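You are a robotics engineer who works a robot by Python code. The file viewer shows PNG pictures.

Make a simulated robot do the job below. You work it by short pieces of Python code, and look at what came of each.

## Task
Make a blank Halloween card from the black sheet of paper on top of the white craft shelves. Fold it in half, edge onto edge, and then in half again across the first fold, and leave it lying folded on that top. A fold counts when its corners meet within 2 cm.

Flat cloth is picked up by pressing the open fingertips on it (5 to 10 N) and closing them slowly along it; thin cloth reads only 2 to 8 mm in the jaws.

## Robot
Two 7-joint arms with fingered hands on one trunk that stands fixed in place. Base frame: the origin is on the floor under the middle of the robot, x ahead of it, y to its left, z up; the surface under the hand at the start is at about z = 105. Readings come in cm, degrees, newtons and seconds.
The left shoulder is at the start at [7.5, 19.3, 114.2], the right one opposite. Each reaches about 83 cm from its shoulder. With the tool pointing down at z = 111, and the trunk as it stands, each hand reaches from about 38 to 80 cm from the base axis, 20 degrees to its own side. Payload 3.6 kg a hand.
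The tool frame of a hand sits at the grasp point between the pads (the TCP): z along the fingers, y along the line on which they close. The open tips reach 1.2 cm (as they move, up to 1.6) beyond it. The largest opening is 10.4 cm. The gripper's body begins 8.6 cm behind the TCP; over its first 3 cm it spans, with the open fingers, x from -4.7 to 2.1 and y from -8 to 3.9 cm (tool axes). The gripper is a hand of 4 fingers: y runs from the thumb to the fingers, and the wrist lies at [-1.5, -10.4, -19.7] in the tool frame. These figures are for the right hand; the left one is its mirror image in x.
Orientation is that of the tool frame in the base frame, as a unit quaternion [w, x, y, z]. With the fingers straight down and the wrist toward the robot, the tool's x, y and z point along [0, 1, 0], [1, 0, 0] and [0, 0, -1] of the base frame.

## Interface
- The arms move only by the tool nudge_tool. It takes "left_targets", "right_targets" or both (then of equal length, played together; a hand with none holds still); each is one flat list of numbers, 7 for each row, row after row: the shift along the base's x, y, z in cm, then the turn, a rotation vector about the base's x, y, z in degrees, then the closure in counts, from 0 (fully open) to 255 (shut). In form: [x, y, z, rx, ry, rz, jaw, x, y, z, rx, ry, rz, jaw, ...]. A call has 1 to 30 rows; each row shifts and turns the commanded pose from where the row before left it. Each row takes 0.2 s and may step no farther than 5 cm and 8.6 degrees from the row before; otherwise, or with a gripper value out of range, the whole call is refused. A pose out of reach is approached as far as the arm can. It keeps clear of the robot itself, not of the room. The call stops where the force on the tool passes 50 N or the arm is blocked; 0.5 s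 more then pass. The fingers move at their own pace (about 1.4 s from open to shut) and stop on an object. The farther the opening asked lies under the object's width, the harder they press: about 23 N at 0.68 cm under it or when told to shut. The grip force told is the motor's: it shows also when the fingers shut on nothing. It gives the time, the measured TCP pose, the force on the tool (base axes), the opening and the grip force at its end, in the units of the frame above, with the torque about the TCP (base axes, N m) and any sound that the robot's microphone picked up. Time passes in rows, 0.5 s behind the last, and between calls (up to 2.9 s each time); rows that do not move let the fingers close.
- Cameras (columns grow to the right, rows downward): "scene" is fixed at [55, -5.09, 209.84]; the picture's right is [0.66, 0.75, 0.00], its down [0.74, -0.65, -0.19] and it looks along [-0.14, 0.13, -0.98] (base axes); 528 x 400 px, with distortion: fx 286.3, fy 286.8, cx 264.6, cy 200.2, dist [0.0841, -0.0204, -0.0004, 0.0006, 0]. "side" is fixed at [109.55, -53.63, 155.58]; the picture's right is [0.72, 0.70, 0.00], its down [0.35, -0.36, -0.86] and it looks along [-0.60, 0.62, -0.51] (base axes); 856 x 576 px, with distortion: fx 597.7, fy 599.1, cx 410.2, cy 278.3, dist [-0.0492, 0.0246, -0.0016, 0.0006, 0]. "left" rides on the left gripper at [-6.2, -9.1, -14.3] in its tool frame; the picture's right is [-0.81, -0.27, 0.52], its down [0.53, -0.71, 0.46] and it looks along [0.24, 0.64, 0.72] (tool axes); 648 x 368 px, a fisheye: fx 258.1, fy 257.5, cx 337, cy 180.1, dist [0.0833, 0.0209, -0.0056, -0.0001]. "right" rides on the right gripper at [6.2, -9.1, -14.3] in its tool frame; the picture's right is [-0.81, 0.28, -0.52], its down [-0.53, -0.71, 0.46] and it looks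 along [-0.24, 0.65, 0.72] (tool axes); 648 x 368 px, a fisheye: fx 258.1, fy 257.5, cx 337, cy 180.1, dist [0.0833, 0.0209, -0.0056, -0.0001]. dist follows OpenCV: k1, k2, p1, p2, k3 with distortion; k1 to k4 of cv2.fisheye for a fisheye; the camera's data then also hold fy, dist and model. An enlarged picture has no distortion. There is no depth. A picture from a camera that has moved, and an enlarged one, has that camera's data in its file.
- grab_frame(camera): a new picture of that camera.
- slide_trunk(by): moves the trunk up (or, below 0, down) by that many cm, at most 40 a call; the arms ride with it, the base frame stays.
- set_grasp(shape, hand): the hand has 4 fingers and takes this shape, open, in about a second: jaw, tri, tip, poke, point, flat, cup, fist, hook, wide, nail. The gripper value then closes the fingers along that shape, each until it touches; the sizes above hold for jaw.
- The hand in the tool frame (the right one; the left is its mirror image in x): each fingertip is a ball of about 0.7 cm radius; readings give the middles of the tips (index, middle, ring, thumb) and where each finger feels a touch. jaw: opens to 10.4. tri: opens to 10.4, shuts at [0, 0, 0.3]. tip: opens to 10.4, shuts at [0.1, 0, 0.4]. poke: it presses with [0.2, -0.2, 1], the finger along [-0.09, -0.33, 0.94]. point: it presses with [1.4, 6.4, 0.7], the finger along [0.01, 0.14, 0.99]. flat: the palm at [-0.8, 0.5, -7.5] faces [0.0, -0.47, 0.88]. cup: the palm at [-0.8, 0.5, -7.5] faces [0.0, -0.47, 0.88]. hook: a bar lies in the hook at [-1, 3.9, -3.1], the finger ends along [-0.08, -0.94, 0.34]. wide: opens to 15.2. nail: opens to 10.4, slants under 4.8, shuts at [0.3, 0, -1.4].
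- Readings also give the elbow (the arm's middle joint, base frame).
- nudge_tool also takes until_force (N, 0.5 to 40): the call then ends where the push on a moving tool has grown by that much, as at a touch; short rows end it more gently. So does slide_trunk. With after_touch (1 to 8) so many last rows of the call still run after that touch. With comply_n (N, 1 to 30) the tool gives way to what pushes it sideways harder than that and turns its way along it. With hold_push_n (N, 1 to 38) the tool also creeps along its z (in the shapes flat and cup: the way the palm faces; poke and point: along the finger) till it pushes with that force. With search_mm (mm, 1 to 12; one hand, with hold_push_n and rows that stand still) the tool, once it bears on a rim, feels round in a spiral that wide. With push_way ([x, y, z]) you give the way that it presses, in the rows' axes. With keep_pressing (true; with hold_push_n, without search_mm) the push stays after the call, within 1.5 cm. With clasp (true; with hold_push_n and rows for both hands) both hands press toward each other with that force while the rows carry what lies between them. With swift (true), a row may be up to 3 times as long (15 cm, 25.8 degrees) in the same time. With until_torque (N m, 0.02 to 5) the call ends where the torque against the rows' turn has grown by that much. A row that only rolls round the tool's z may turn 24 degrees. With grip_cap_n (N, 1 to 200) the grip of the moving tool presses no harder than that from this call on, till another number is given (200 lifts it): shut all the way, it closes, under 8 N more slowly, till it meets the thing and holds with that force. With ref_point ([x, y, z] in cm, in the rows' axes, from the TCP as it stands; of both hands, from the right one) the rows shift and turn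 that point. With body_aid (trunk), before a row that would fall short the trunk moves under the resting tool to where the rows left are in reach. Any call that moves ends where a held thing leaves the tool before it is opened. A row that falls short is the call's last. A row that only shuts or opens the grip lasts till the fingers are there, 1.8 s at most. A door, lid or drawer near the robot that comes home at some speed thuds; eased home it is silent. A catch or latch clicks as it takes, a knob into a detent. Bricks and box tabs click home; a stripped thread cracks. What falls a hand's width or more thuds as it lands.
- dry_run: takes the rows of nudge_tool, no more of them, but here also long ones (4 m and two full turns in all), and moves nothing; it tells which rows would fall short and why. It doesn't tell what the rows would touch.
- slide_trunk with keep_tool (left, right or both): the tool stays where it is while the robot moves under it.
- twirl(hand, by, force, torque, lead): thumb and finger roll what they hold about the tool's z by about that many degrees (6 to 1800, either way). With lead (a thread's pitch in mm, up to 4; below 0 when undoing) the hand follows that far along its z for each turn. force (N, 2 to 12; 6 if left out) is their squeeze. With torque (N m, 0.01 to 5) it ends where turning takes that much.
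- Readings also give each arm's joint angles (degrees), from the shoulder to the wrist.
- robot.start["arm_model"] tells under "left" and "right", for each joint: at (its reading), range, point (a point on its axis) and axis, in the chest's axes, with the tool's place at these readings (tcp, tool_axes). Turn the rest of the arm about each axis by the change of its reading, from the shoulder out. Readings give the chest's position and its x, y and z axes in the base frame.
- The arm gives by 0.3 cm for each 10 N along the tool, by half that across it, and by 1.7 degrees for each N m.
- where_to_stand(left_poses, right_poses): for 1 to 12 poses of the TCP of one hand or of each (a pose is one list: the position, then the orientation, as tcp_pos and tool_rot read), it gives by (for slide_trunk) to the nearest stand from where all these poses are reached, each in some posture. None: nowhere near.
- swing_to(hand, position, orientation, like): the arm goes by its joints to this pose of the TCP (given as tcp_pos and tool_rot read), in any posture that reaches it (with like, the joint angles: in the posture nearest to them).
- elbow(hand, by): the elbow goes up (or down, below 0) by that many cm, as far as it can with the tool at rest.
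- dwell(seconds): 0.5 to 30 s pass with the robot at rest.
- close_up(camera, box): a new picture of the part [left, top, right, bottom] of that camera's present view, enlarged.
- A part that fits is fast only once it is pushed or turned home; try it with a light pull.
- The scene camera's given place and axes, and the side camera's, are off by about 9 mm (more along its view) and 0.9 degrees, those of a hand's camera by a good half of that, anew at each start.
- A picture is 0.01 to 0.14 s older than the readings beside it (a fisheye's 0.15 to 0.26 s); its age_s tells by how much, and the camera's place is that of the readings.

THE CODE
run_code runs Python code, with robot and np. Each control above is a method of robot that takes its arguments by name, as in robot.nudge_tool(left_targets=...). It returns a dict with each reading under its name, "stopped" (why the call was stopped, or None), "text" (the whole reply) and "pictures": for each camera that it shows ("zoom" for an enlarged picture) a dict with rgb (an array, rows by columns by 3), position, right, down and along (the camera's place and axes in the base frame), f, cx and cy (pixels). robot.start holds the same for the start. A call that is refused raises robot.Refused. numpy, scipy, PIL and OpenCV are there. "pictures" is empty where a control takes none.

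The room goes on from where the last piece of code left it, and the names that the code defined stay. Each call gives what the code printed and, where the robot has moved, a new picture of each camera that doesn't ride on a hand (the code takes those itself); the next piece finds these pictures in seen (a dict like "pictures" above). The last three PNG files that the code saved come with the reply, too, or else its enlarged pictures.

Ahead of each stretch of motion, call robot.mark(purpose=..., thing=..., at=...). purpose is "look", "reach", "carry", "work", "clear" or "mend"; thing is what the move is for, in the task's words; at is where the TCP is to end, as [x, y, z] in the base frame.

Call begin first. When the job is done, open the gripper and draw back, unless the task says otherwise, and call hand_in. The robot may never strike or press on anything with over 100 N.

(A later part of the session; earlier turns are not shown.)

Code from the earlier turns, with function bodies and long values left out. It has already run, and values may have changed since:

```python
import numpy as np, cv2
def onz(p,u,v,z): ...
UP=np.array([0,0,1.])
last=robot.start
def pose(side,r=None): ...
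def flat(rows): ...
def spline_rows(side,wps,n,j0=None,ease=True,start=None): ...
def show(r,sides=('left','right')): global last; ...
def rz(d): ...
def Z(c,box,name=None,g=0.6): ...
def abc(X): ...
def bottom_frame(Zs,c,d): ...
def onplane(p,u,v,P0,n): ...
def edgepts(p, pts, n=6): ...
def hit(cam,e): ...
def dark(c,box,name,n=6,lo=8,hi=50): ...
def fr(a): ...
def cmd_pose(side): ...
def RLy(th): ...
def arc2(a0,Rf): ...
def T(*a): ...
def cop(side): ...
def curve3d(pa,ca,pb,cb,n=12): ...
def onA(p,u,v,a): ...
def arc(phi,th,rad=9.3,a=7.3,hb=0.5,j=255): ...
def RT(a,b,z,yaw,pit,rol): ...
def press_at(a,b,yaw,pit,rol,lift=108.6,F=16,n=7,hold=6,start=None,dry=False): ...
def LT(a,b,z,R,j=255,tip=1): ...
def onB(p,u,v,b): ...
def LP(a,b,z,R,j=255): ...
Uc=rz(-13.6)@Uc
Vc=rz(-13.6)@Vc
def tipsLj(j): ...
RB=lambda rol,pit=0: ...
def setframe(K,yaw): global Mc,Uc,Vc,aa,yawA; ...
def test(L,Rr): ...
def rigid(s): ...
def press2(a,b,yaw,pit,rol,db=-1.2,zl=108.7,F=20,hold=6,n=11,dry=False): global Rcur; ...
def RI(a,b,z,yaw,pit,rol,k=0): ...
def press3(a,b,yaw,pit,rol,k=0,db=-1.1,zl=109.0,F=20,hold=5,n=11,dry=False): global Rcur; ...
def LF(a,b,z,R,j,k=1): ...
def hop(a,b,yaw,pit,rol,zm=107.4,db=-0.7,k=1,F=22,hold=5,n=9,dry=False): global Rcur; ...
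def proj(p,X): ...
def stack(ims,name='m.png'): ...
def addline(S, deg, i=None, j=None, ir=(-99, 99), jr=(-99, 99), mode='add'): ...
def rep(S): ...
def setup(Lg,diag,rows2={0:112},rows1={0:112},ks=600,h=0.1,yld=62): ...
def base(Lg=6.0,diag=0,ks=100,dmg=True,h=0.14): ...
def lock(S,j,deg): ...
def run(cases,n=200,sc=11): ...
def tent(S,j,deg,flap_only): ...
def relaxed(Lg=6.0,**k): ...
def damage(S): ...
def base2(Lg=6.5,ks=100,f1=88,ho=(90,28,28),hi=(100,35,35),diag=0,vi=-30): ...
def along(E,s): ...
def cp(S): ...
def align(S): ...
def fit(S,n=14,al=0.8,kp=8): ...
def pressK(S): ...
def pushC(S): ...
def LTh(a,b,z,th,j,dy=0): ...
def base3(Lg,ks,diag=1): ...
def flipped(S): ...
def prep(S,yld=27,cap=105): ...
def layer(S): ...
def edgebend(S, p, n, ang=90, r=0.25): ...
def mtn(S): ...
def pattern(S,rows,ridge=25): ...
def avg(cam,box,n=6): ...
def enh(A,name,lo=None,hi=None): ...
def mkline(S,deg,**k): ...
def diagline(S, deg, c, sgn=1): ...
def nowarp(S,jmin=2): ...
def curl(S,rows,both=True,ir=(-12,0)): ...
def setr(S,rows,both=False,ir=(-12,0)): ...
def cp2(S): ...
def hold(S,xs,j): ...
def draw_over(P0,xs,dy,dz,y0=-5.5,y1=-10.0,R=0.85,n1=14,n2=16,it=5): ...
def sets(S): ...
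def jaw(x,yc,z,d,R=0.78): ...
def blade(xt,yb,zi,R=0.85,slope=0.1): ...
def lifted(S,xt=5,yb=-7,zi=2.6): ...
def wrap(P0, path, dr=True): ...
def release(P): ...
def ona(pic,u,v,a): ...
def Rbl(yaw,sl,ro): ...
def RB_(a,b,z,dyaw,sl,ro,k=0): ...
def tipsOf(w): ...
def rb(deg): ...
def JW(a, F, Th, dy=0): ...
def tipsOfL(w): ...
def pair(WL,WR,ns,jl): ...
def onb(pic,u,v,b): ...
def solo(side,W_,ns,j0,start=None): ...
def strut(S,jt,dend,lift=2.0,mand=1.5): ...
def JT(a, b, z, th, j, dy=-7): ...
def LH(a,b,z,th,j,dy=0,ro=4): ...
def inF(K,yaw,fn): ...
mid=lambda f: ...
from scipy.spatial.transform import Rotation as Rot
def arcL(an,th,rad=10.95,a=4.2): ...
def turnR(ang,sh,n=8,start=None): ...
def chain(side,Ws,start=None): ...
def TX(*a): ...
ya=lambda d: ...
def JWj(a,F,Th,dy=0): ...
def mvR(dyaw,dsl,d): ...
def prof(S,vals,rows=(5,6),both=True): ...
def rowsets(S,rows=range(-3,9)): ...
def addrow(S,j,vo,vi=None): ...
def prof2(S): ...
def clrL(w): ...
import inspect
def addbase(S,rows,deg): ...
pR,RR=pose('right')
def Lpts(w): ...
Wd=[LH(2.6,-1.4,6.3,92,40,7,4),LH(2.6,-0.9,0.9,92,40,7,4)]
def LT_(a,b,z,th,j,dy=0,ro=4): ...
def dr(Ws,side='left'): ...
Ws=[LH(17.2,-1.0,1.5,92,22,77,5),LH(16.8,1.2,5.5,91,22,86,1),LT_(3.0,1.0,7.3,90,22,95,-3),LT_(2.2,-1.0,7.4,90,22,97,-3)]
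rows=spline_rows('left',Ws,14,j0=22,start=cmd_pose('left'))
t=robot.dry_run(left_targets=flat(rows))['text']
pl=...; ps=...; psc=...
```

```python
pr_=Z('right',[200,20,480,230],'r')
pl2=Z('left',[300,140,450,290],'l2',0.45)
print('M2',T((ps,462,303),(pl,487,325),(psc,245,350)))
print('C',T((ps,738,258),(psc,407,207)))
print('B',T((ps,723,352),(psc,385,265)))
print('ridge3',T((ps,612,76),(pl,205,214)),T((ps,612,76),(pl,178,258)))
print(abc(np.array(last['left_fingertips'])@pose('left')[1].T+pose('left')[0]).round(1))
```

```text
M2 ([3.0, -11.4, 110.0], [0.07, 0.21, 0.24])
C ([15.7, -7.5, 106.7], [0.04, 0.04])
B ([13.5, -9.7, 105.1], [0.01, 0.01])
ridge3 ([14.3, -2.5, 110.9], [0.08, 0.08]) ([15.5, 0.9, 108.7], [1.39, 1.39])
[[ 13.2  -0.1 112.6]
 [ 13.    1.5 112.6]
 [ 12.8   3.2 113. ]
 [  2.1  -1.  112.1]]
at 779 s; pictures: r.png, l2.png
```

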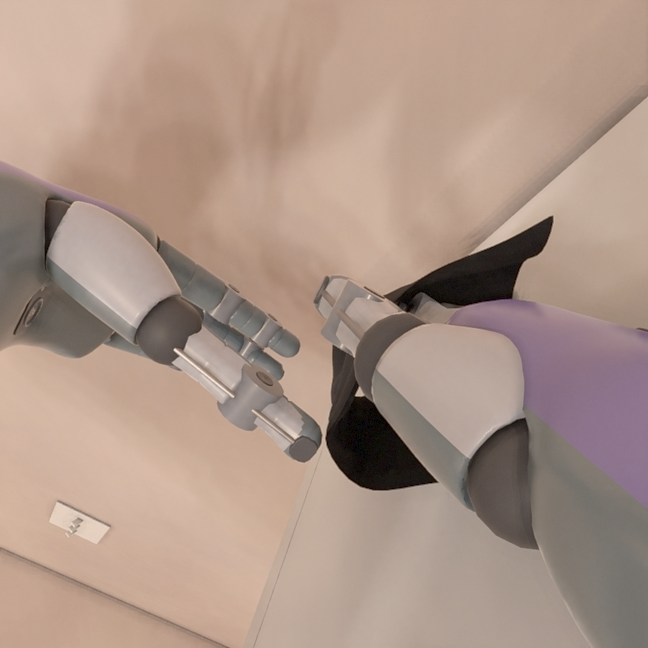

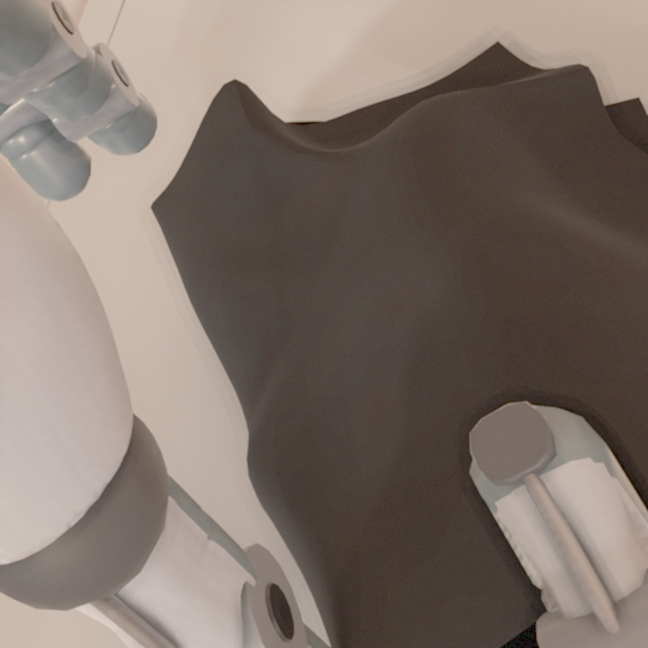

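```python
print(T((pl,247,438),(pr_,327,440)),T((pl,257,459),(pr_,365,488)),T((pl,250,452),(pr_,340,470)))
for a in (0.9,1.3):
    print(a,'L',[np.round(ona(pl,u,v,a),1).tolist() for u,v in [(305,398),(275,418),(247,438),(250,452),(257,459),(270,461),(333,452),(443,412)]])
    print(a,'R',[np.round(ona(pr_,u,v,a),1).tolist() for u,v in [(355,400),(327,440),(335,463),(350,480),(375,490),(400,488),(437,482)]])
print('Hf',[abc(onz(pl,178,258,z)).round(1).tolist() for z in (106,107,108,109,110)])
print('mid',[abc(onz(pl,210,345,z)).round(1).tolist() for z in (107,108,109,110)])
```

```text
([1.2, -1.8, 111.7], [0.06, 0.06]) ([0.7, -1.3, 109.6], [0.06, 0.06]) ([0.9, -1.4, 110.7], [0.14, 0.14])
0.9 L [[0.9, -5.5, 116.3], [0.9, -4.2, 115.1], [0.9, -2.6, 113.5], [0.9, -1.5, 110.7], [0.9, -0.9, 108.4], [0.9, -0.9, 106.8], [0.9, -3.5, 104.2], [0.9, -8.9, 107.7]]
0.9 R [[0.9, -3.6, 112.0], [0.9, -1.9, 111.8], [0.9, -1.3, 111.0], [0.9, -1.1, 110.2], [0.9, -1.2, 109.2], [0.9, -1.8, 108.5], [0.9, -2.8, 107.6]]
1.3 L [[1.3, -5.1, 114.6], [1.3, -3.6, 113.2], [1.3, -1.7, 111.3], [1.3, -0.5, 108.1], [1.3, 0.2, 105.5], [1.3, 0.1, 103.5], [1.3, -2.9, 100.5], [1.3, -9.1, 104.6]]
1.3 R [[1.3, -3.4, 111.8], [1.3, -1.7, 111.7], [1.3, -1.1, 110.9], [1.3, -0.9, 110.0], [1.3, -1.0, 109.0], [1.3, -1.6, 108.3], [1.3, -2.6, 107.4]]
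Hf [[16.1, 2.3, 106.0], [15.2, 1.8, 107.0], [14.4, 1.3, 108.0], [13.5, 0.8, 109.0], [12.7, 0.4, 110.0]]
mid [[7.6, 0.8, 107.0], [7.1, 0.3, 108.0], [6.7, -0.1, 109.0], [6.2, -0.5, 110.0]]
at 779 s; pictures: none, as the robot has not moved
```

```python
WL=[LT_(2.3,-1.3,8.0,90,22,98,-3),LT_(2.3,-2.0,7.6,90,22,99,-3),LT_(2.3,-1.7,6.6,90,22,99,-3),LT_(2.3,-0.9,5.3,90,22,99,-3),LT_(2.3,0.0,3.9,90,22,99,-3),LT_(2.3,0.2,2.8,90,22,99,-3)]
rl=solo('left',WL,[1,2,2,3,3,3],22)
rr=[[0,0,0,0,0,0,0]]*5+solo('right',[RB_(7.5,-4.2,110.4,5,5,73)],[9],0)
print(len(rl),len(rr),tipsOf(RB_(7.5,-4.2,110.4,5,5,73)))
t=robot.dry_run(left_targets=flat(rl),right_targets=flat(rr))['text'];print(t)
if t.startswith('every'):
    robot.mark(purpose='mend',thing='black sheet of paper',at=WL[-1][0].round(1).tolist())
    r=robot.nudge_tool(left_targets=flat(rl),right_targets=flat(rr));show(r)
    ps=Z('side',[375,185,505,273],'s');pl=Z('left',[230,60,570,368],'l');pr_=Z('right',[200,20,480,230],'r')
```

```text
14 14 [[7.5, -4.2, 110.4], [8.5, -4.9, 108.2], [7.4, -5.4, 106.3], [3.0, -3.4, 114.3]]
every row is in reach
left fingertips at the last pose, as now bent (base frame): [[39.1, 32.4, 108.1], [37.4, 32.6, 108.1], [35.7, 32.7, 108.5], [37.2, 21.4, 107.7]]
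right fingertips at the last pose, as now bent (base frame): [[43.2, 25.4, 110.5], [44.0, 26.2, 108.3], [44.3, 24.9, 106.3], [41.6, 21.3, 113.7]]
t 782.1 stopped None
left tcp uvz [  7.59   8.97 108.32] F [-0.1, 0.1, 0.2] T [0.02, 0.02, 0.0] gap 9.49 grip 0.1 q [10.5, 141.1, 37.2, 130.1, 107.7, -97.7, 143.9] elbow [-14.04   3.4  137.38]
   tips [[4.8, 13.8, 108.2], [3.47, 12.78, 108.16], [2.12, 11.77, 108.58], [10.94, 4.39, 107.74]]
right tcp uvz [ 11.74   1.67 108.04] F [0.5, 0.9, 0.6] T [-0.04, -0.08, 0.03] gap 9.62 grip 0.2 q [89.4, 15.8, -57.2, 104.0, -74.7, 49.3, -140.2] elbow [ 40.85 -31.56  99.89]
   tips [[12.85, 11.3, 110.53], [12.92, 12.4, 108.23], [14.1, 11.62, 106.28], [14.47, 7.28, 113.7]]
  | left joints allow a turn about the tool's z of: [300.0, -40.0]
  | right joints allow a turn about the tool's z of: [150.0, -20.0]
  | chest position: [5.84, -0.01, 115.19]
at 782 s; pictures: scene, side, s.png, l.png, r.png
```

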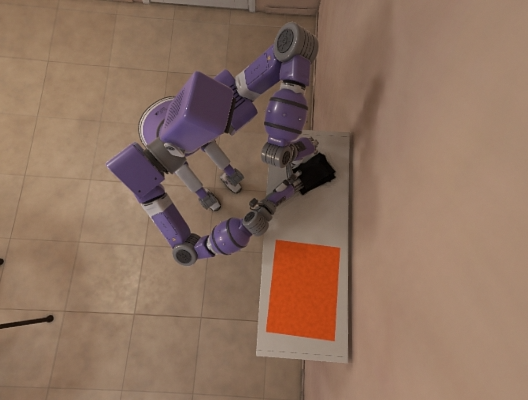

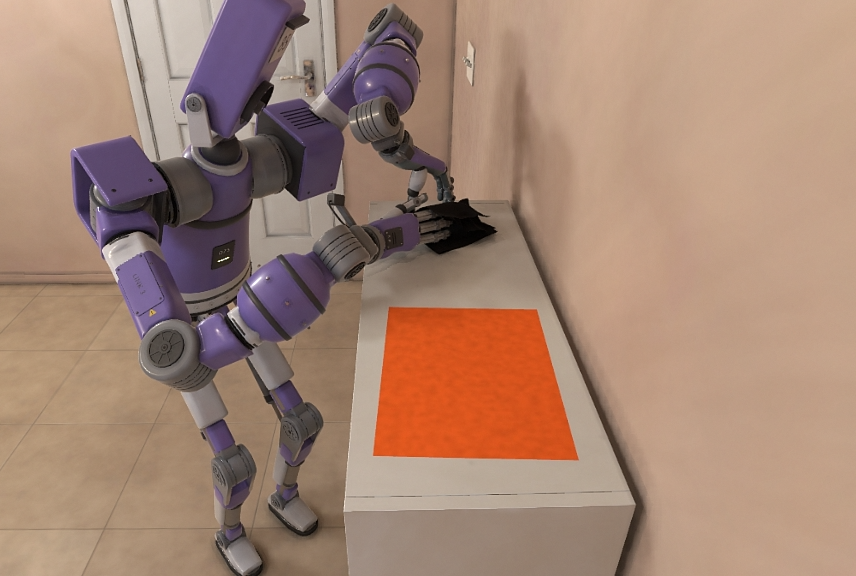

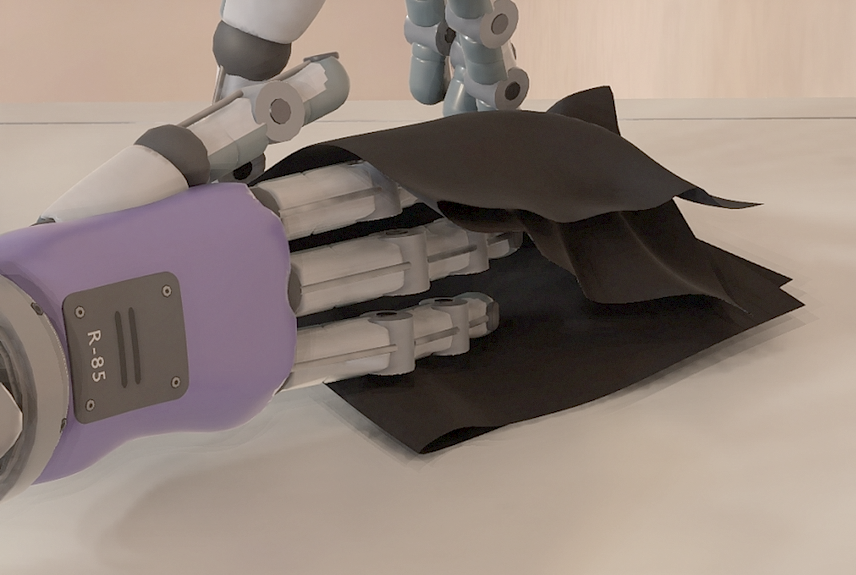

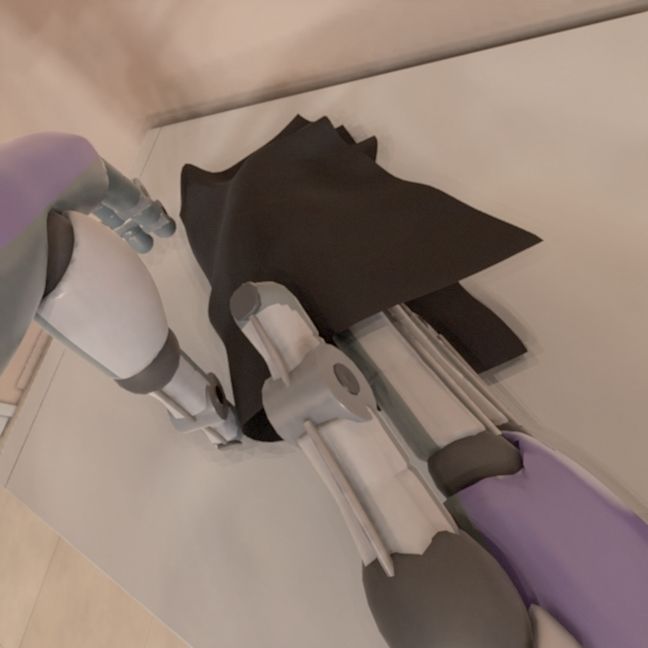

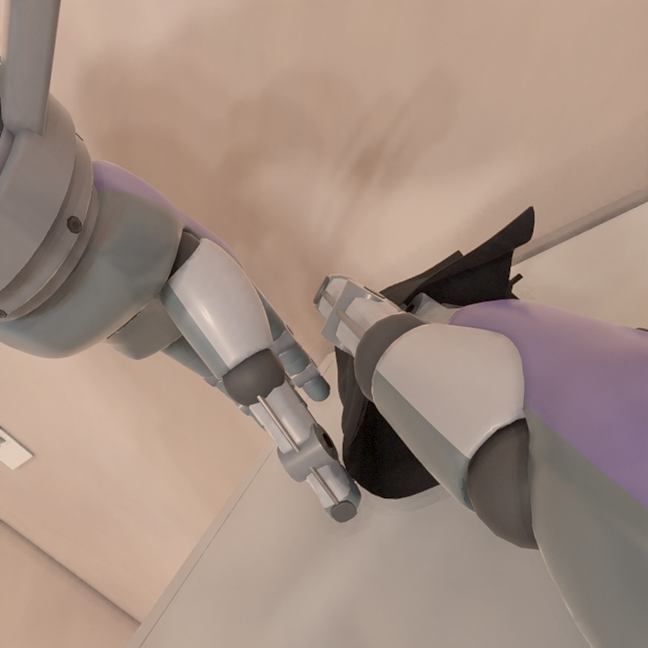

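```python
for n,s_,l_ in [('M1',(420,453),(527,352)),('M2',(440,205),(543,239)),('C',(762,204),(326,117)),('B',(747,313),(376,137)),('A',(804,305),(343,126)),('D',(793,281),(299,115)),('r3',(609,87),(186,164))]:
    print(n,T((ps,*s_),(pl,*l_)))
for a in (1.3,1.8):
    print(a,'R',[ona(pr_,u,v,a) for u,v in [(366,403),(352,430),(343,457),(350,478),(368,492),(390,498),(410,494),(440,484)]])
print(T((pl,243,422),(pr_,345,455)),T((pl,255,440),(pr_,385,497)))
print('Hf',[abc(onz(pl,180,215,z)).round(1).tolist() for z in (106,107,108,109)])
print('mid',[abc(onz(pl,208,310,z)).round(1).tolist() for z in (106,107,108,109)])
pr2=Z('right',[310,120,420,230],'r2',0.4)
pl2=Z('left',[320,180,450,330],'l2',0.4)
```

```text
M1 ([2.1, -10.9, 105.4], [0.07, 0.07])
M2 ([2.7, -10.6, 112.6], [0.05, 0.05])
C ([14.4, -9.5, 109.1], [0.43, 0.43])
B ([13.0, -11.2, 107.0], [0.07, 0.07])
A ([15.6, -10.5, 106.3], [0.09, 0.09])
D ([17.1, -8.7, 106.6], [0.57, 0.57])
r3 ([14.6, -2.0, 110.3], [0.03, 0.03])
1.3 R [[1.3, -3.3, 110.9], [1.3, -2.3, 110.4], [1.3, -1.5, 109.7], [1.3, -1.2, 108.8], [1.3, -1.3, 107.9], [1.3, -1.8, 107.2], [1.3, -2.5, 106.9], [1.3, -3.6, 106.7]]
1.8 R [[1.8, -3.2, 110.7], [1.8, -2.2, 110.1], [1.8, -1.3, 109.4], [1.8, -1.0, 108.5], [1.8, -1.2, 107.6], [1.8, -1.7, 106.9], [1.8, -2.4, 106.6], [1.8, -3.5, 106.3]]
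([1.4, -1.6, 109.7], [0.04, 0.04]) ([1.1, -1.5, 107.6], [0.3, 0.3])
Hf [[15.6, 0.8, 106.0], [14.6, 0.4, 107.0], [13.6, -0.1, 108.0], [12.5, -0.5, 109.0]]
mid [[7.9, 0.2, 106.0], [7.4, -0.2, 107.0], [6.8, -0.6, 108.0], [6.2, -1.0, 109.0]]
at 782 s; pictures: r2.png, l2.png
```

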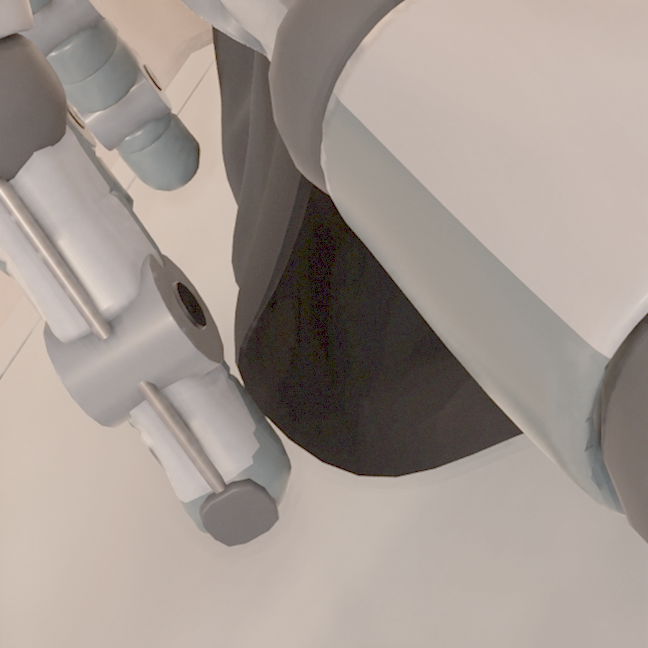

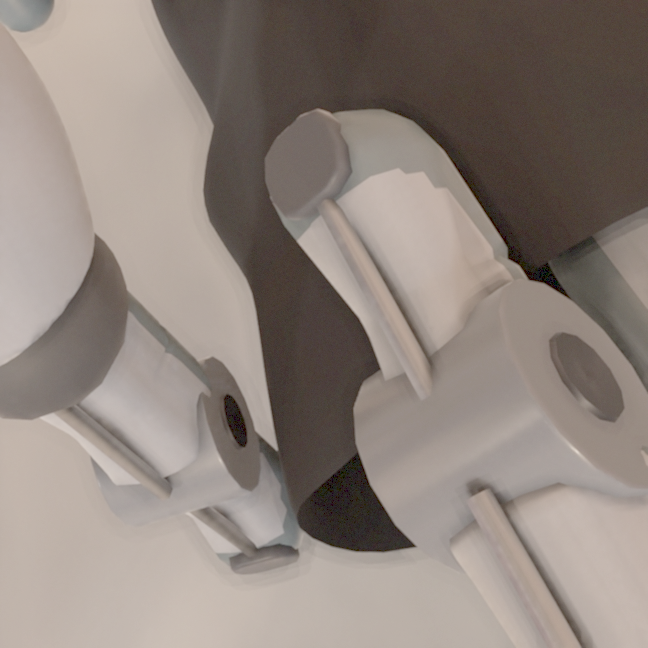

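```python
WL=[LT_(2.8,1.3,3.2,90,15,99,-3),LH(17.6,1.2,3.2,91,5,88,1),LH(18.0,-2.2,2.8,92,0,73,3),LH(17.6,-5.0,2.5,93,0,61,4)]
for w in WL: print(tipsOfL(w),Lpts(w),clrL(w))
rows=spline_rows('left',WL,15,j0=22,start=cmd_pose('left'))
t=robot.dry_run(left_targets=flat(rows))['text'];print(t)
if t.startswith('every'):
    robot.mark(purpose='mend',thing='black sheet of paper',at=WL[-1][0].round(1).tolist())
    r=robot.nudge_tool(left_targets=flat(rows));show(r);jl=0
    ps=Z('side',[375,185,505,273],'s');pl=Z('left',[230,60,570,368],'l');psc=Z('scene',[270,140,350,200],'sc')
```

```text
[[14.0, 2.5, 108.7], [13.8, 4.2, 108.6], [13.6, 5.8, 109.0], [2.8, 1.3, 108.2]] {'cam': [-0.3, -5.4, 122.6], 'wrist': [-3.1, 2.0, 127.8]} {'wrist': -1.2, 'body1': 8.9, 'body2': 8.8, 'pip': 13.3, 'body3': -0.8}
[[17.6, 1.2, 108.2], [17.7, 2.9, 108.1], [17.8, 4.6, 108.5], [5.9, 2.2, 108.7]] {'cam': [3.0, -3.9, 123.3], 'wrist': [2.2, 3.9, 128.8]} {'wrist': 2.7, 'body1': 13.9, 'body2': 14.0, 'pip': 18.4, 'body3': 3.2}
[[18.0, -2.2, 107.8], [18.5, -0.6, 107.7], [19.1, 1.0, 108.0], [6.8, 1.8, 108.9]] {'cam': [3.3, -3.3, 123.7], 'wrist': [4.8, 4.4, 129.1]} {'wrist': 4.8, 'body1': 17.3, 'body2': 17.5, 'pip': 21.9, 'body3': 5.9}
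[[17.6, -5.0, 107.5], [18.4, -3.5, 107.3], [19.4, -2.1, 107.7], [7.6, 1.3, 108.9]] {'cam': [3.6, -3.0, 123.9], 'wrist': [6.8, 4.2, 129.1]} {'wrist': 6.6, 'body1': 19.6, 'body2': 19.9, 'pip': 23.9, 'body3': 8.1}
every row is in reach
left fingertips at the last pose, as now bent (base frame): [[46.0, 34.6, 107.5], [44.8, 35.8, 107.4], [43.6, 37.0, 107.7], [37.9, 27.1, 108.8]]
t 785.7 stopped None
left tcp uvz [  7.83  14.61 108.42] F [-0.4, -0.6, -0.1] T [-0.01, -0.01, -0.01] gap 10.07 grip 0.0 q [18.1, 117.2, 32.1, 127.4, 91.5, -87.9, 95.1] elbow [-23.5    6.55 128.87]
   tips [[8.52, 20.28, 107.44], [6.86, 20.46, 107.31], [5.23, 20.62, 107.65], [7.6, 8.68, 108.97]]
right tcp uvz [ 11.69   1.67 108.01] F [0.2, 1.1, -0.8] T [0.01, -0.03, -0.01] gap 9.62 grip 0.0 q [89.4, 15.7, -57.2, 104.1, -74.7, 49.3, -140.1] elbow [ 40.85 -31.56  99.89]
   tips [[12.8, 11.31, 110.49], [12.88, 12.41, 108.18], [14.05, 11.62, 106.24], [14.43, 7.29, 113.66]]
  | left joints allow a turn about the tool's z of: [230.0, -100.0]
  | chest position: [5.83, -0.01, 115.19]
at 786 s; pictures: scene, side, s.png, l.png, sc.png
```

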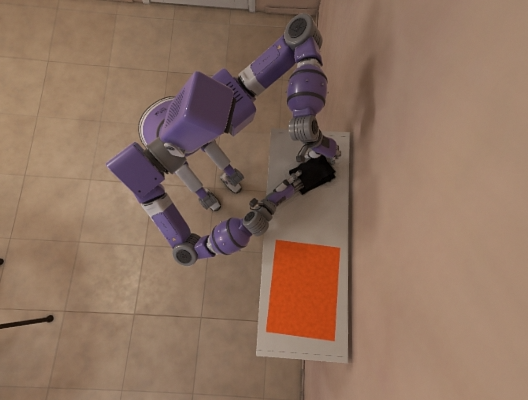

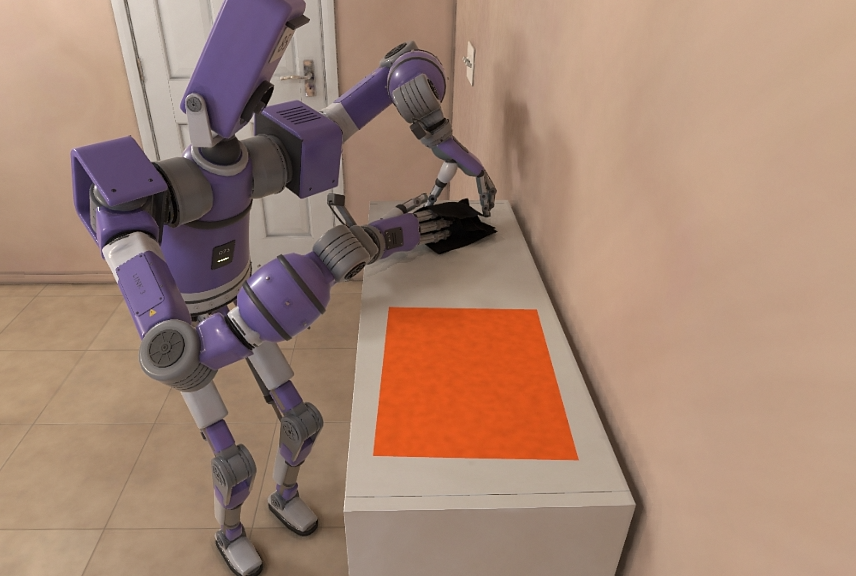

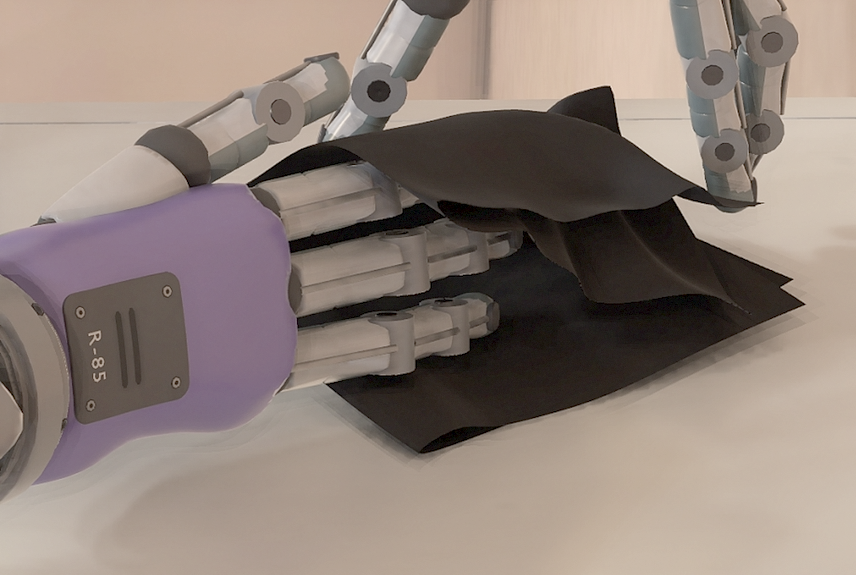

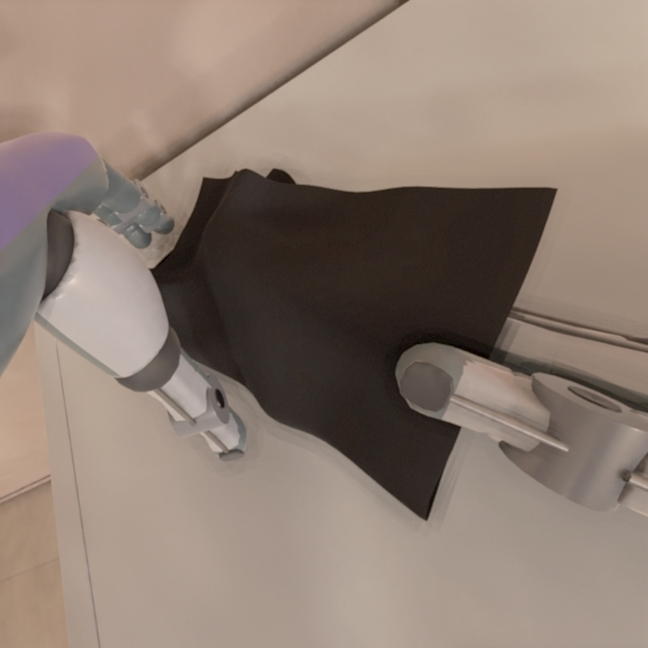

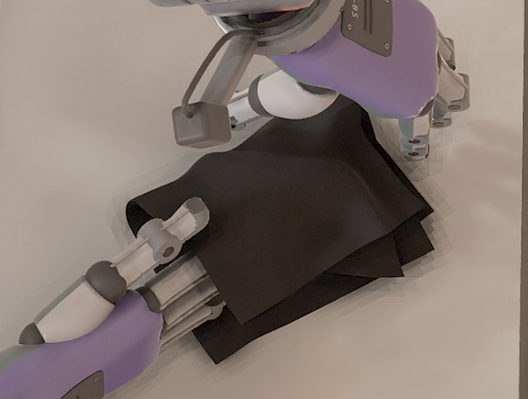

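```python
print('D',T((ps,793,281),(pl,203,177),(psc,433,211)))
print('A',T((ps,804,305),(psc,433,249)))
print('B',T((ps,747,313),(psc,403,276)))
print('C',T((ps,762,204),(psc,425,208)),T((ps,762,204),(pl,244,169)))
print('M1',T((ps,420,453),(psc,217,363)),'M2',T((ps,440,205),(pl,557,188),(psc,243,324)))
print('K',T((pl,427,520),(psc,126,207)))
for u,v in [(203,177),(194,207),(172,250),(152,268)]: print([abc(onz(pl,u,v,z)).round(1).tolist() for z in (105.3,106)])
psc2=Z('scene',[312,150,342,185],'sc2',0.45)
pl2=Z('left',[290,120,400,230],'l2',0.45)
```

```text
D ([17.0, -8.6, 106.4], [0.36, 0.44, 0.33])
A ([16.0, -10.2, 106.2], [0.02, 0.02])
B ([13.5, -10.8, 106.8], [0.11, 0.11])
C ([15.8, -8.2, 108.7], [0.07, 0.07]) ([14.0, -9.6, 109.2], [0.64, 0.64])
M1 ([2.5, -10.5, 105.2], [0.04, 0.04]) M2 ([2.9, -10.3, 112.5], [0.1, 0.29, 0.23])
K ([1.2, -1.2, 109.2], [0.1, 0.1])
[[18.3, -9.4, 105.3], [17.7, -9.2, 106.0]]
[[17.5, -7.2, 105.3], [16.9, -7.1, 106.0]]
[[17.0, -4.0, 105.3], [16.5, -4.0, 106.0]]
[[17.5, -2.3, 105.3], [17.0, -2.3, 106.0]]
at 786 s; pictures: sc2.png, l2.png
```

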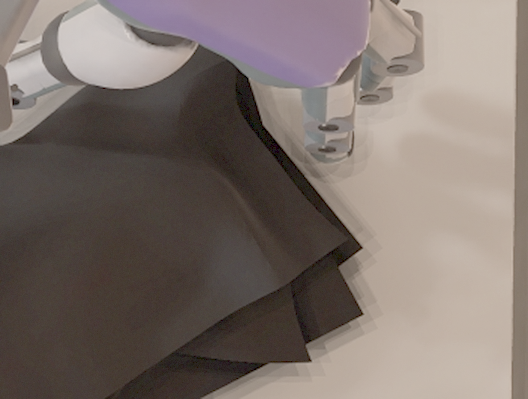

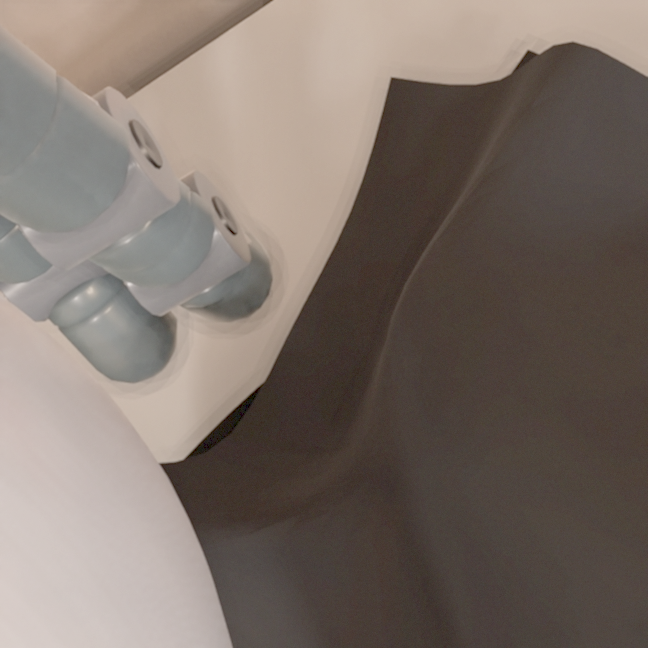

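```python
print('D',T((ps,793,281),(psc2,362,248)),'C',T((ps,762,204),(psc2,351,239),(pl2,392,78)))
for u,v in [(362,248),(330,213),(295,172),(262,128),(247,90)]: print('Dedge',[abc(onz(psc2,u,v,z)).round(1).tolist() for z in (105.3,106)])
for u,v in [(351,239),(320,213),(285,172),(250,128),(237,100)]: print('Cedge',[abc(onz(psc2,u,v,z)).round(1).tolist() for z in (108.5,)])
print(T((ps,700,240),(psc2,295,172)),T((ps,740,258),(psc2,330,213)))
print(abc(np.array(last['left_fingertips'])@pose('left')[1].T+pose('left')[0]).round(1))
X=(np.array(last['left_fingertips'])@pose('left')[1].T+pose('left')[0])[0]
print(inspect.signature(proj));print(proj(psc2,X),proj(ps,X))
```

```text
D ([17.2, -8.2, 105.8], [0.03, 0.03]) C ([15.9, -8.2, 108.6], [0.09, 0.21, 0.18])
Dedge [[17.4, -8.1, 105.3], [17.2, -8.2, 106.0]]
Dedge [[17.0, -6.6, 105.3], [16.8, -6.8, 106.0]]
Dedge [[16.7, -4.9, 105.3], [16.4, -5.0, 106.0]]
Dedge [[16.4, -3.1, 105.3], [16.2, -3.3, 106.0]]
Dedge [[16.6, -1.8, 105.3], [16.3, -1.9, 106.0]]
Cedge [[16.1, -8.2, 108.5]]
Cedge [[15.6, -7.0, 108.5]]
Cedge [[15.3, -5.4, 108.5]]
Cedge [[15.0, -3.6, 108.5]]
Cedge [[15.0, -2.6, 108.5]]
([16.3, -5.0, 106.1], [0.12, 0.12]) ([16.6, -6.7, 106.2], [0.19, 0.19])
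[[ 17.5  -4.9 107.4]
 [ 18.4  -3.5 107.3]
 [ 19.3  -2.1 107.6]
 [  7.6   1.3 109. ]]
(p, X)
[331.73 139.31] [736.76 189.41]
at 786 s; pictures: none, as the robot has not moved
```

```python
def ra(deg): return Rot.from_rotvec(Uc*np.radians(deg)).as_matrix()
def LH2(a,b,z,th,j,dy,ro,rr): return LF(a,b,105+z,ra(rr)@rb(ro)@rz(dy)@RLy(th),j,0)
WL=[LH2(16.1,-5.3,2.3,93,0,61,4,5),LH2(16.05,-5.3,1.35,93,0,61,4,6)]
for w in WL: print(tipsOfL(w))
rows=solo('left',WL,[3,3],0)
robot.mark(purpose='mend',thing='black sheet of paper',at=WL[-1][0].round(1).tolist())
r=robot.nudge_tool(left_targets=flat(rows));show(r,('left',))
r=robot.nudge_tool(left_targets=flat([[0,0,-0.15,0,0,0,0]]*3+[[0,0,0,0,0,0,0]]*3),hold_push_n=3.5,push_way=[0,0,-1],keep_pressing=True);show(r,('left',))
print(abc(np.array(last['left_fingertips'])@pose('left')[1].T+pose('left')[0]).round(2))
ps=Z('side',[375,185,505,273],'s');psc2=Z('scene',[305,145,345,190],'sc2',0.45)
```

```text
[[16.1, -5.3, 107.3], [16.9, -3.8, 107.3], [17.9, -2.4, 107.7], [6.1, 0.8, 109.3]]
[[16.0, -5.3, 106.4], [16.9, -3.8, 106.3], [17.8, -2.4, 106.8], [6.0, 0.8, 108.4]]
t 787.2 stopped None
left tcp uvz [  8.94  13.55 107.56] F [0.0, -0.4, -0.3] T [-0.02, 0.01, 0.02] gap 10.07 grip 0.1 q [12.0, 123.3, 34.9, 125.0, 95.6, -87.6, 95.7] elbow [-20.67   6.45 131.08]
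   tips [[9.56, 19.17, 106.3], [7.9, 19.35, 106.3], [6.29, 19.53, 106.77], [8.76, 7.64, 108.36]]
  | left joints allow a turn about the tool's z of: [220.0, -100.0]
  | chest position: [5.82, -0.0, 115.23]
t 788.9 stopped None
left tcp uvz [  8.97  13.33 106.99] F [-0.7, 0.2, 3.1] T [0.12, -0.04, 0.04] gap 10.13 grip 0.0 q [11.6, 123.3, 34.5, 125.8, 94.6, -87.0, 96.6] elbow [-20.66   6.38 130.9 ]
   tips [[9.59, 18.96, 105.77], [7.94, 19.14, 105.77], [6.33, 19.32, 106.23], [8.78, 7.42, 107.75]]
  | left_mean force: [-0.3, 0.0, 4.07]
  | left_still pressing with: 3.5
  | left_touch: [-, [0.72, 6.2, 1.19], -, -]
  | right_mean force: [-0.17, 0.21, -0.35]
  | left joints allow a turn about the tool's z of: [230.0, -100.0]
  | chest position: [5.81, -0.02, 115.22]
[[ 15.83  -5.22 105.77]
 [ 16.76  -3.83 105.77]
 [ 17.66  -2.49 106.23]
 [  5.96   0.81 107.75]]
at 789 s; pictures: scene, side, s.png, sc2.png
```

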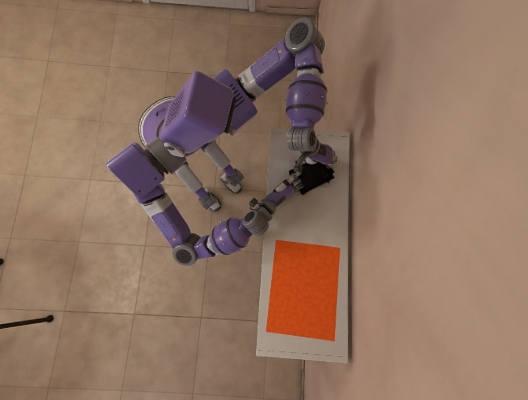

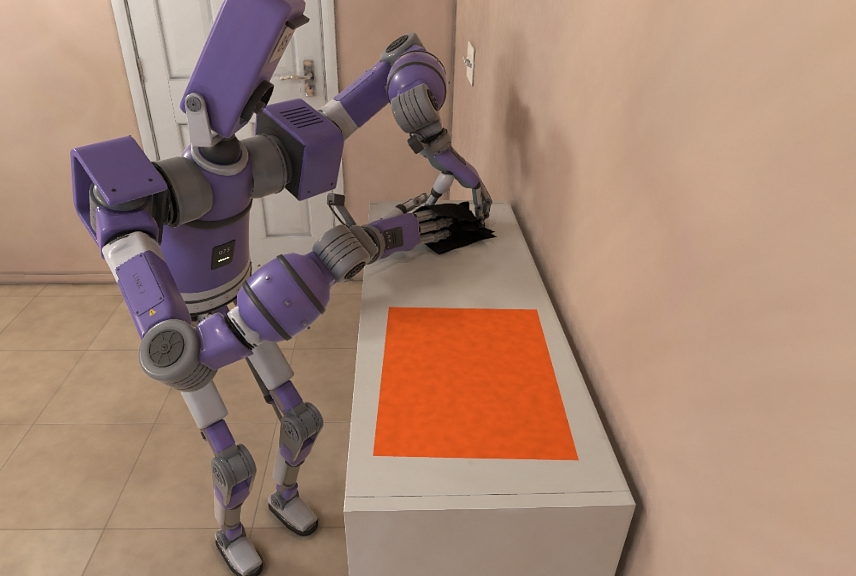

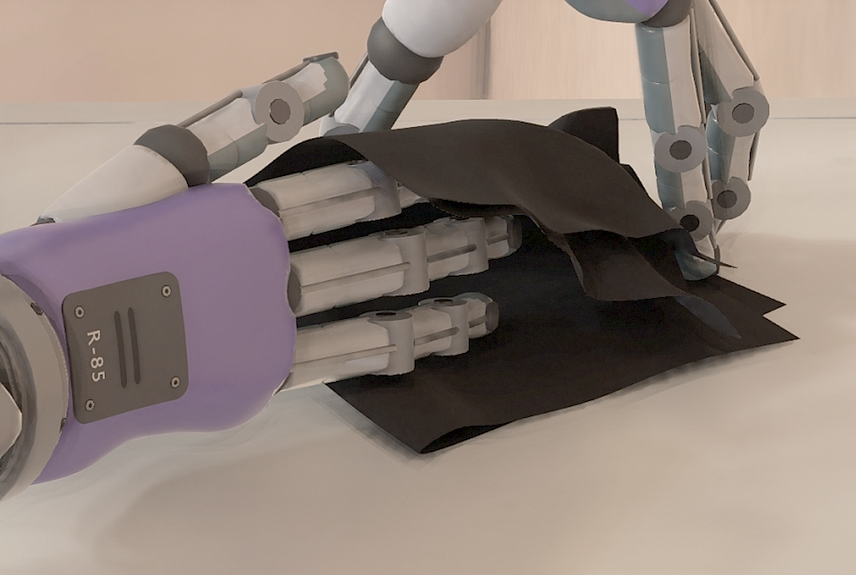

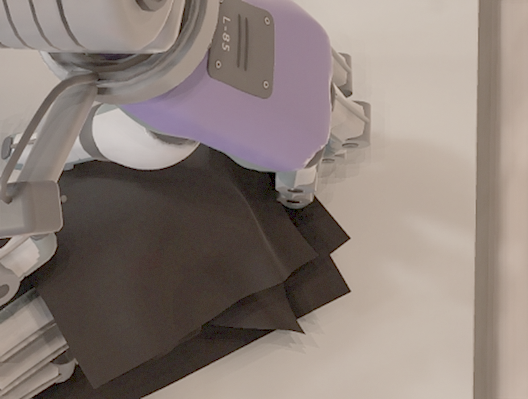

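```python
def LH3(a,b,z,th,j,dy,ro=0):
    # ro>0 lifts the middle and ring above the index
    R=rz(dy)@RLy(th);ax=Rot.from_rotvec(UP*np.radians(dy)).as_matrix()@Vc
    return LF(a,b,105+z,Rot.from_rotvec(ax*np.radians(-ro)).as_matrix()@R,j,0)
for ro in (0,8,14):
    w=LH3(15.95,-5.3,1.15,122,0,60,ro);print(ro,abc(tipsLj(0)@w[1].T+w[0]).round(2).tolist(),Lpts(w),clrL(w))
WL=[LH3(16.05,-5.3,1.3,105,0,60,8),LH3(15.95,-5.3,1.15,122,0,60,12)]
rows=solo('left',WL,[3,4],0)
print(robot.dry_run(left_targets=flat(rows))['text'])
```

```text
0 [[15.95, -5.3, 106.15], [16.75, -3.8, 106.07], [17.86, -2.48, 106.35], [7.56, 0.24, 112.54]] {'cam': [8.8, -7.7, 126.5], 'wrist': [14.2, -1.9, 131.7]} {'wrist': 16.0, 'body1': 22.4, 'body2': 23.9, 'pip': 24.1, 'body3': 13.9}
8 [[15.95, -5.3, 106.15], [16.75, -3.81, 106.3], [17.83, -2.53, 106.82], [7.11, -0.54, 112.56]] {'cam': [7.4, -10.1, 125.5], 'wrist': [12.4, -5.0, 131.8]} {'wrist': 15.8, 'body1': 22.3, 'body2': 23.9, 'pip': 24.1, 'body3': 13.8}
14 [[15.95, -5.3, 106.15], [16.74, -3.83, 106.48], [17.79, -2.61, 107.17], [6.77, -1.12, 112.5]] {'cam': [6.5, -11.8, 124.5], 'wrist': [11.1, -7.3, 131.5]} {'wrist': 15.7, 'body1': 22.3, 'body2': 23.8, 'pip': 24.1, 'body3': 13.7}
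every row is in reach
left fingertips at the last pose, as now bent (base frame): [[46.0, 33.0, 106.2], [44.9, 34.3, 106.4], [44.0, 35.7, 107.0], [39.6, 25.7, 112.6]]
at 789 s; pictures: scene, side
```

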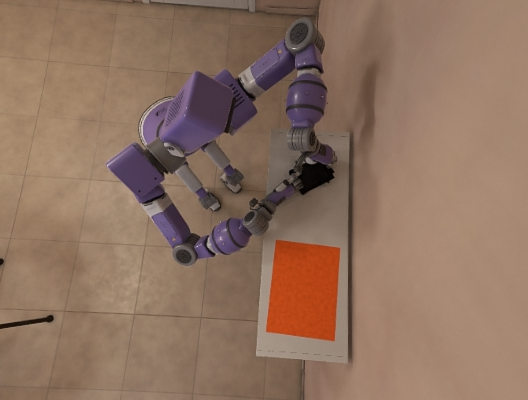

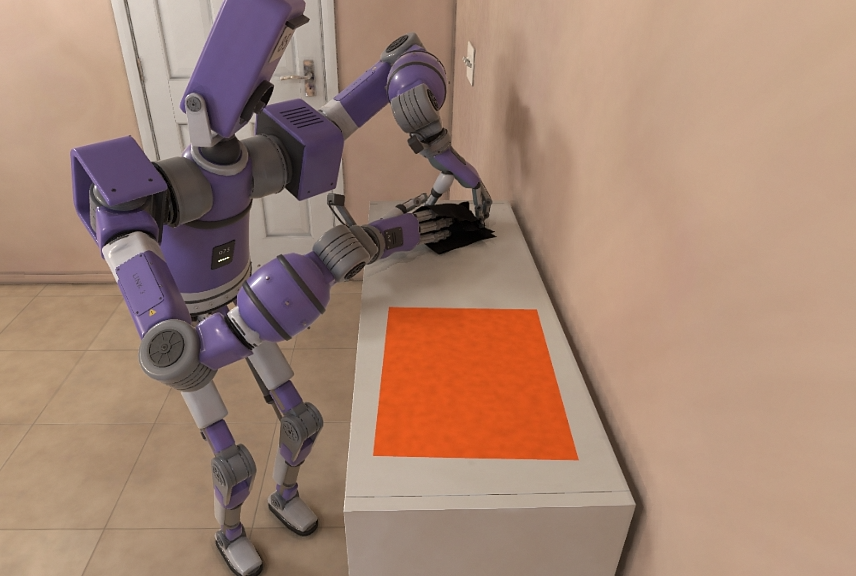

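```python
WL=[LH3(16.05,-5.3,1.3,105,0,59,7),LH3(16.0,-5.3,1.2,122,0,57,8)]
rows=solo('left',WL,[3,4],0)
robot.mark(purpose='mend',thing='black sheet of paper',at=WL[-1][0].round(1).tolist())
r=robot.nudge_tool(left_targets=flat(rows));show(r,('left',))
def tl(): return abc(np.array(last['left_fingertips'])@pose('left')[1].T+pose('left')[0]).round(2).tolist()
def tr(): return abc(np.array(last['right_fingertips'])@pose('right')[1].T+pose('right')[0]).round(2).tolist()
print(tl())
r=robot.nudge_tool(left_targets=flat([[0,0,-0.15,0,0,0,0]]*2+[[0,0,0,0,0,0,0]]*3),hold_push_n=3.5,push_way=[0,0,-1],keep_pressing=True);show(r,('left',))
print(tl())
ps=Z('side',[375,185,505,273],'s');psc2=Z('scene',[305,145,345,190],'sc2',0.45);pl=Z('left',[230,60,570,368],'l')
```

```text
t 790.9 stopped None
left tcp uvz [  8.92  14.38 109.59] F [-0.1, -0.3, -0.3] T [0.0, 0.0, -0.01] gap 9.8 grip 0.0 q [2.5, 127.6, 37.8, 100.4, 116.6, -94.4, 71.7] elbow [-16.82   7.68 131.25]
   tips [[9.45, 19.01, 106.14], [7.8, 19.26, 106.23], [6.27, 19.71, 106.75], [8.76, 9.29, 112.69]]
  | left joints allow a turn about the tool's z of: [140.0, -50.0]
  | chest position: [5.82, -0.01, 115.23]
[[15.95, -5.11, 106.14], [16.93, -3.77, 106.23], [18.03, -2.61, 106.75], [7.64, -0.04, 112.69]]
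t 792.4 stopped None
left tcp uvz [  9.01  14.34 109.13] F [0.5, -0.1, 6.3] T [0.09, -0.23, -0.04] gap 9.68 grip 0.0 q [2.5, 127.2, 37.5, 101.2, 115.9, -93.6, 72.2] elbow [-17.22   7.99 131.31]
   tips [[9.56, 18.99, 105.72], [7.91, 19.25, 105.81], [6.37, 19.69, 106.32], [8.84, 9.23, 112.19]]
  | left_mean force: [-0.09, -0.05, 3.19]
  | left_still pressing with: 3.5
  | left_touch: [[-1.02, 6.3, 0.72], -, -, -]
  | right_mean force: [-0.06, 0.13, -0.18]
  | left joints allow a turn about the tool's z of: [140.0, -50.0]
  | chest position: [5.8, -0.04, 115.23]
[[15.89, -5.2, 105.72], [16.87, -3.86, 105.81], [17.97, -2.7, 106.32], [7.55, -0.08, 112.19]]
at 795 s; pictures: scene, side, s.png, sc2.png, l.png
```

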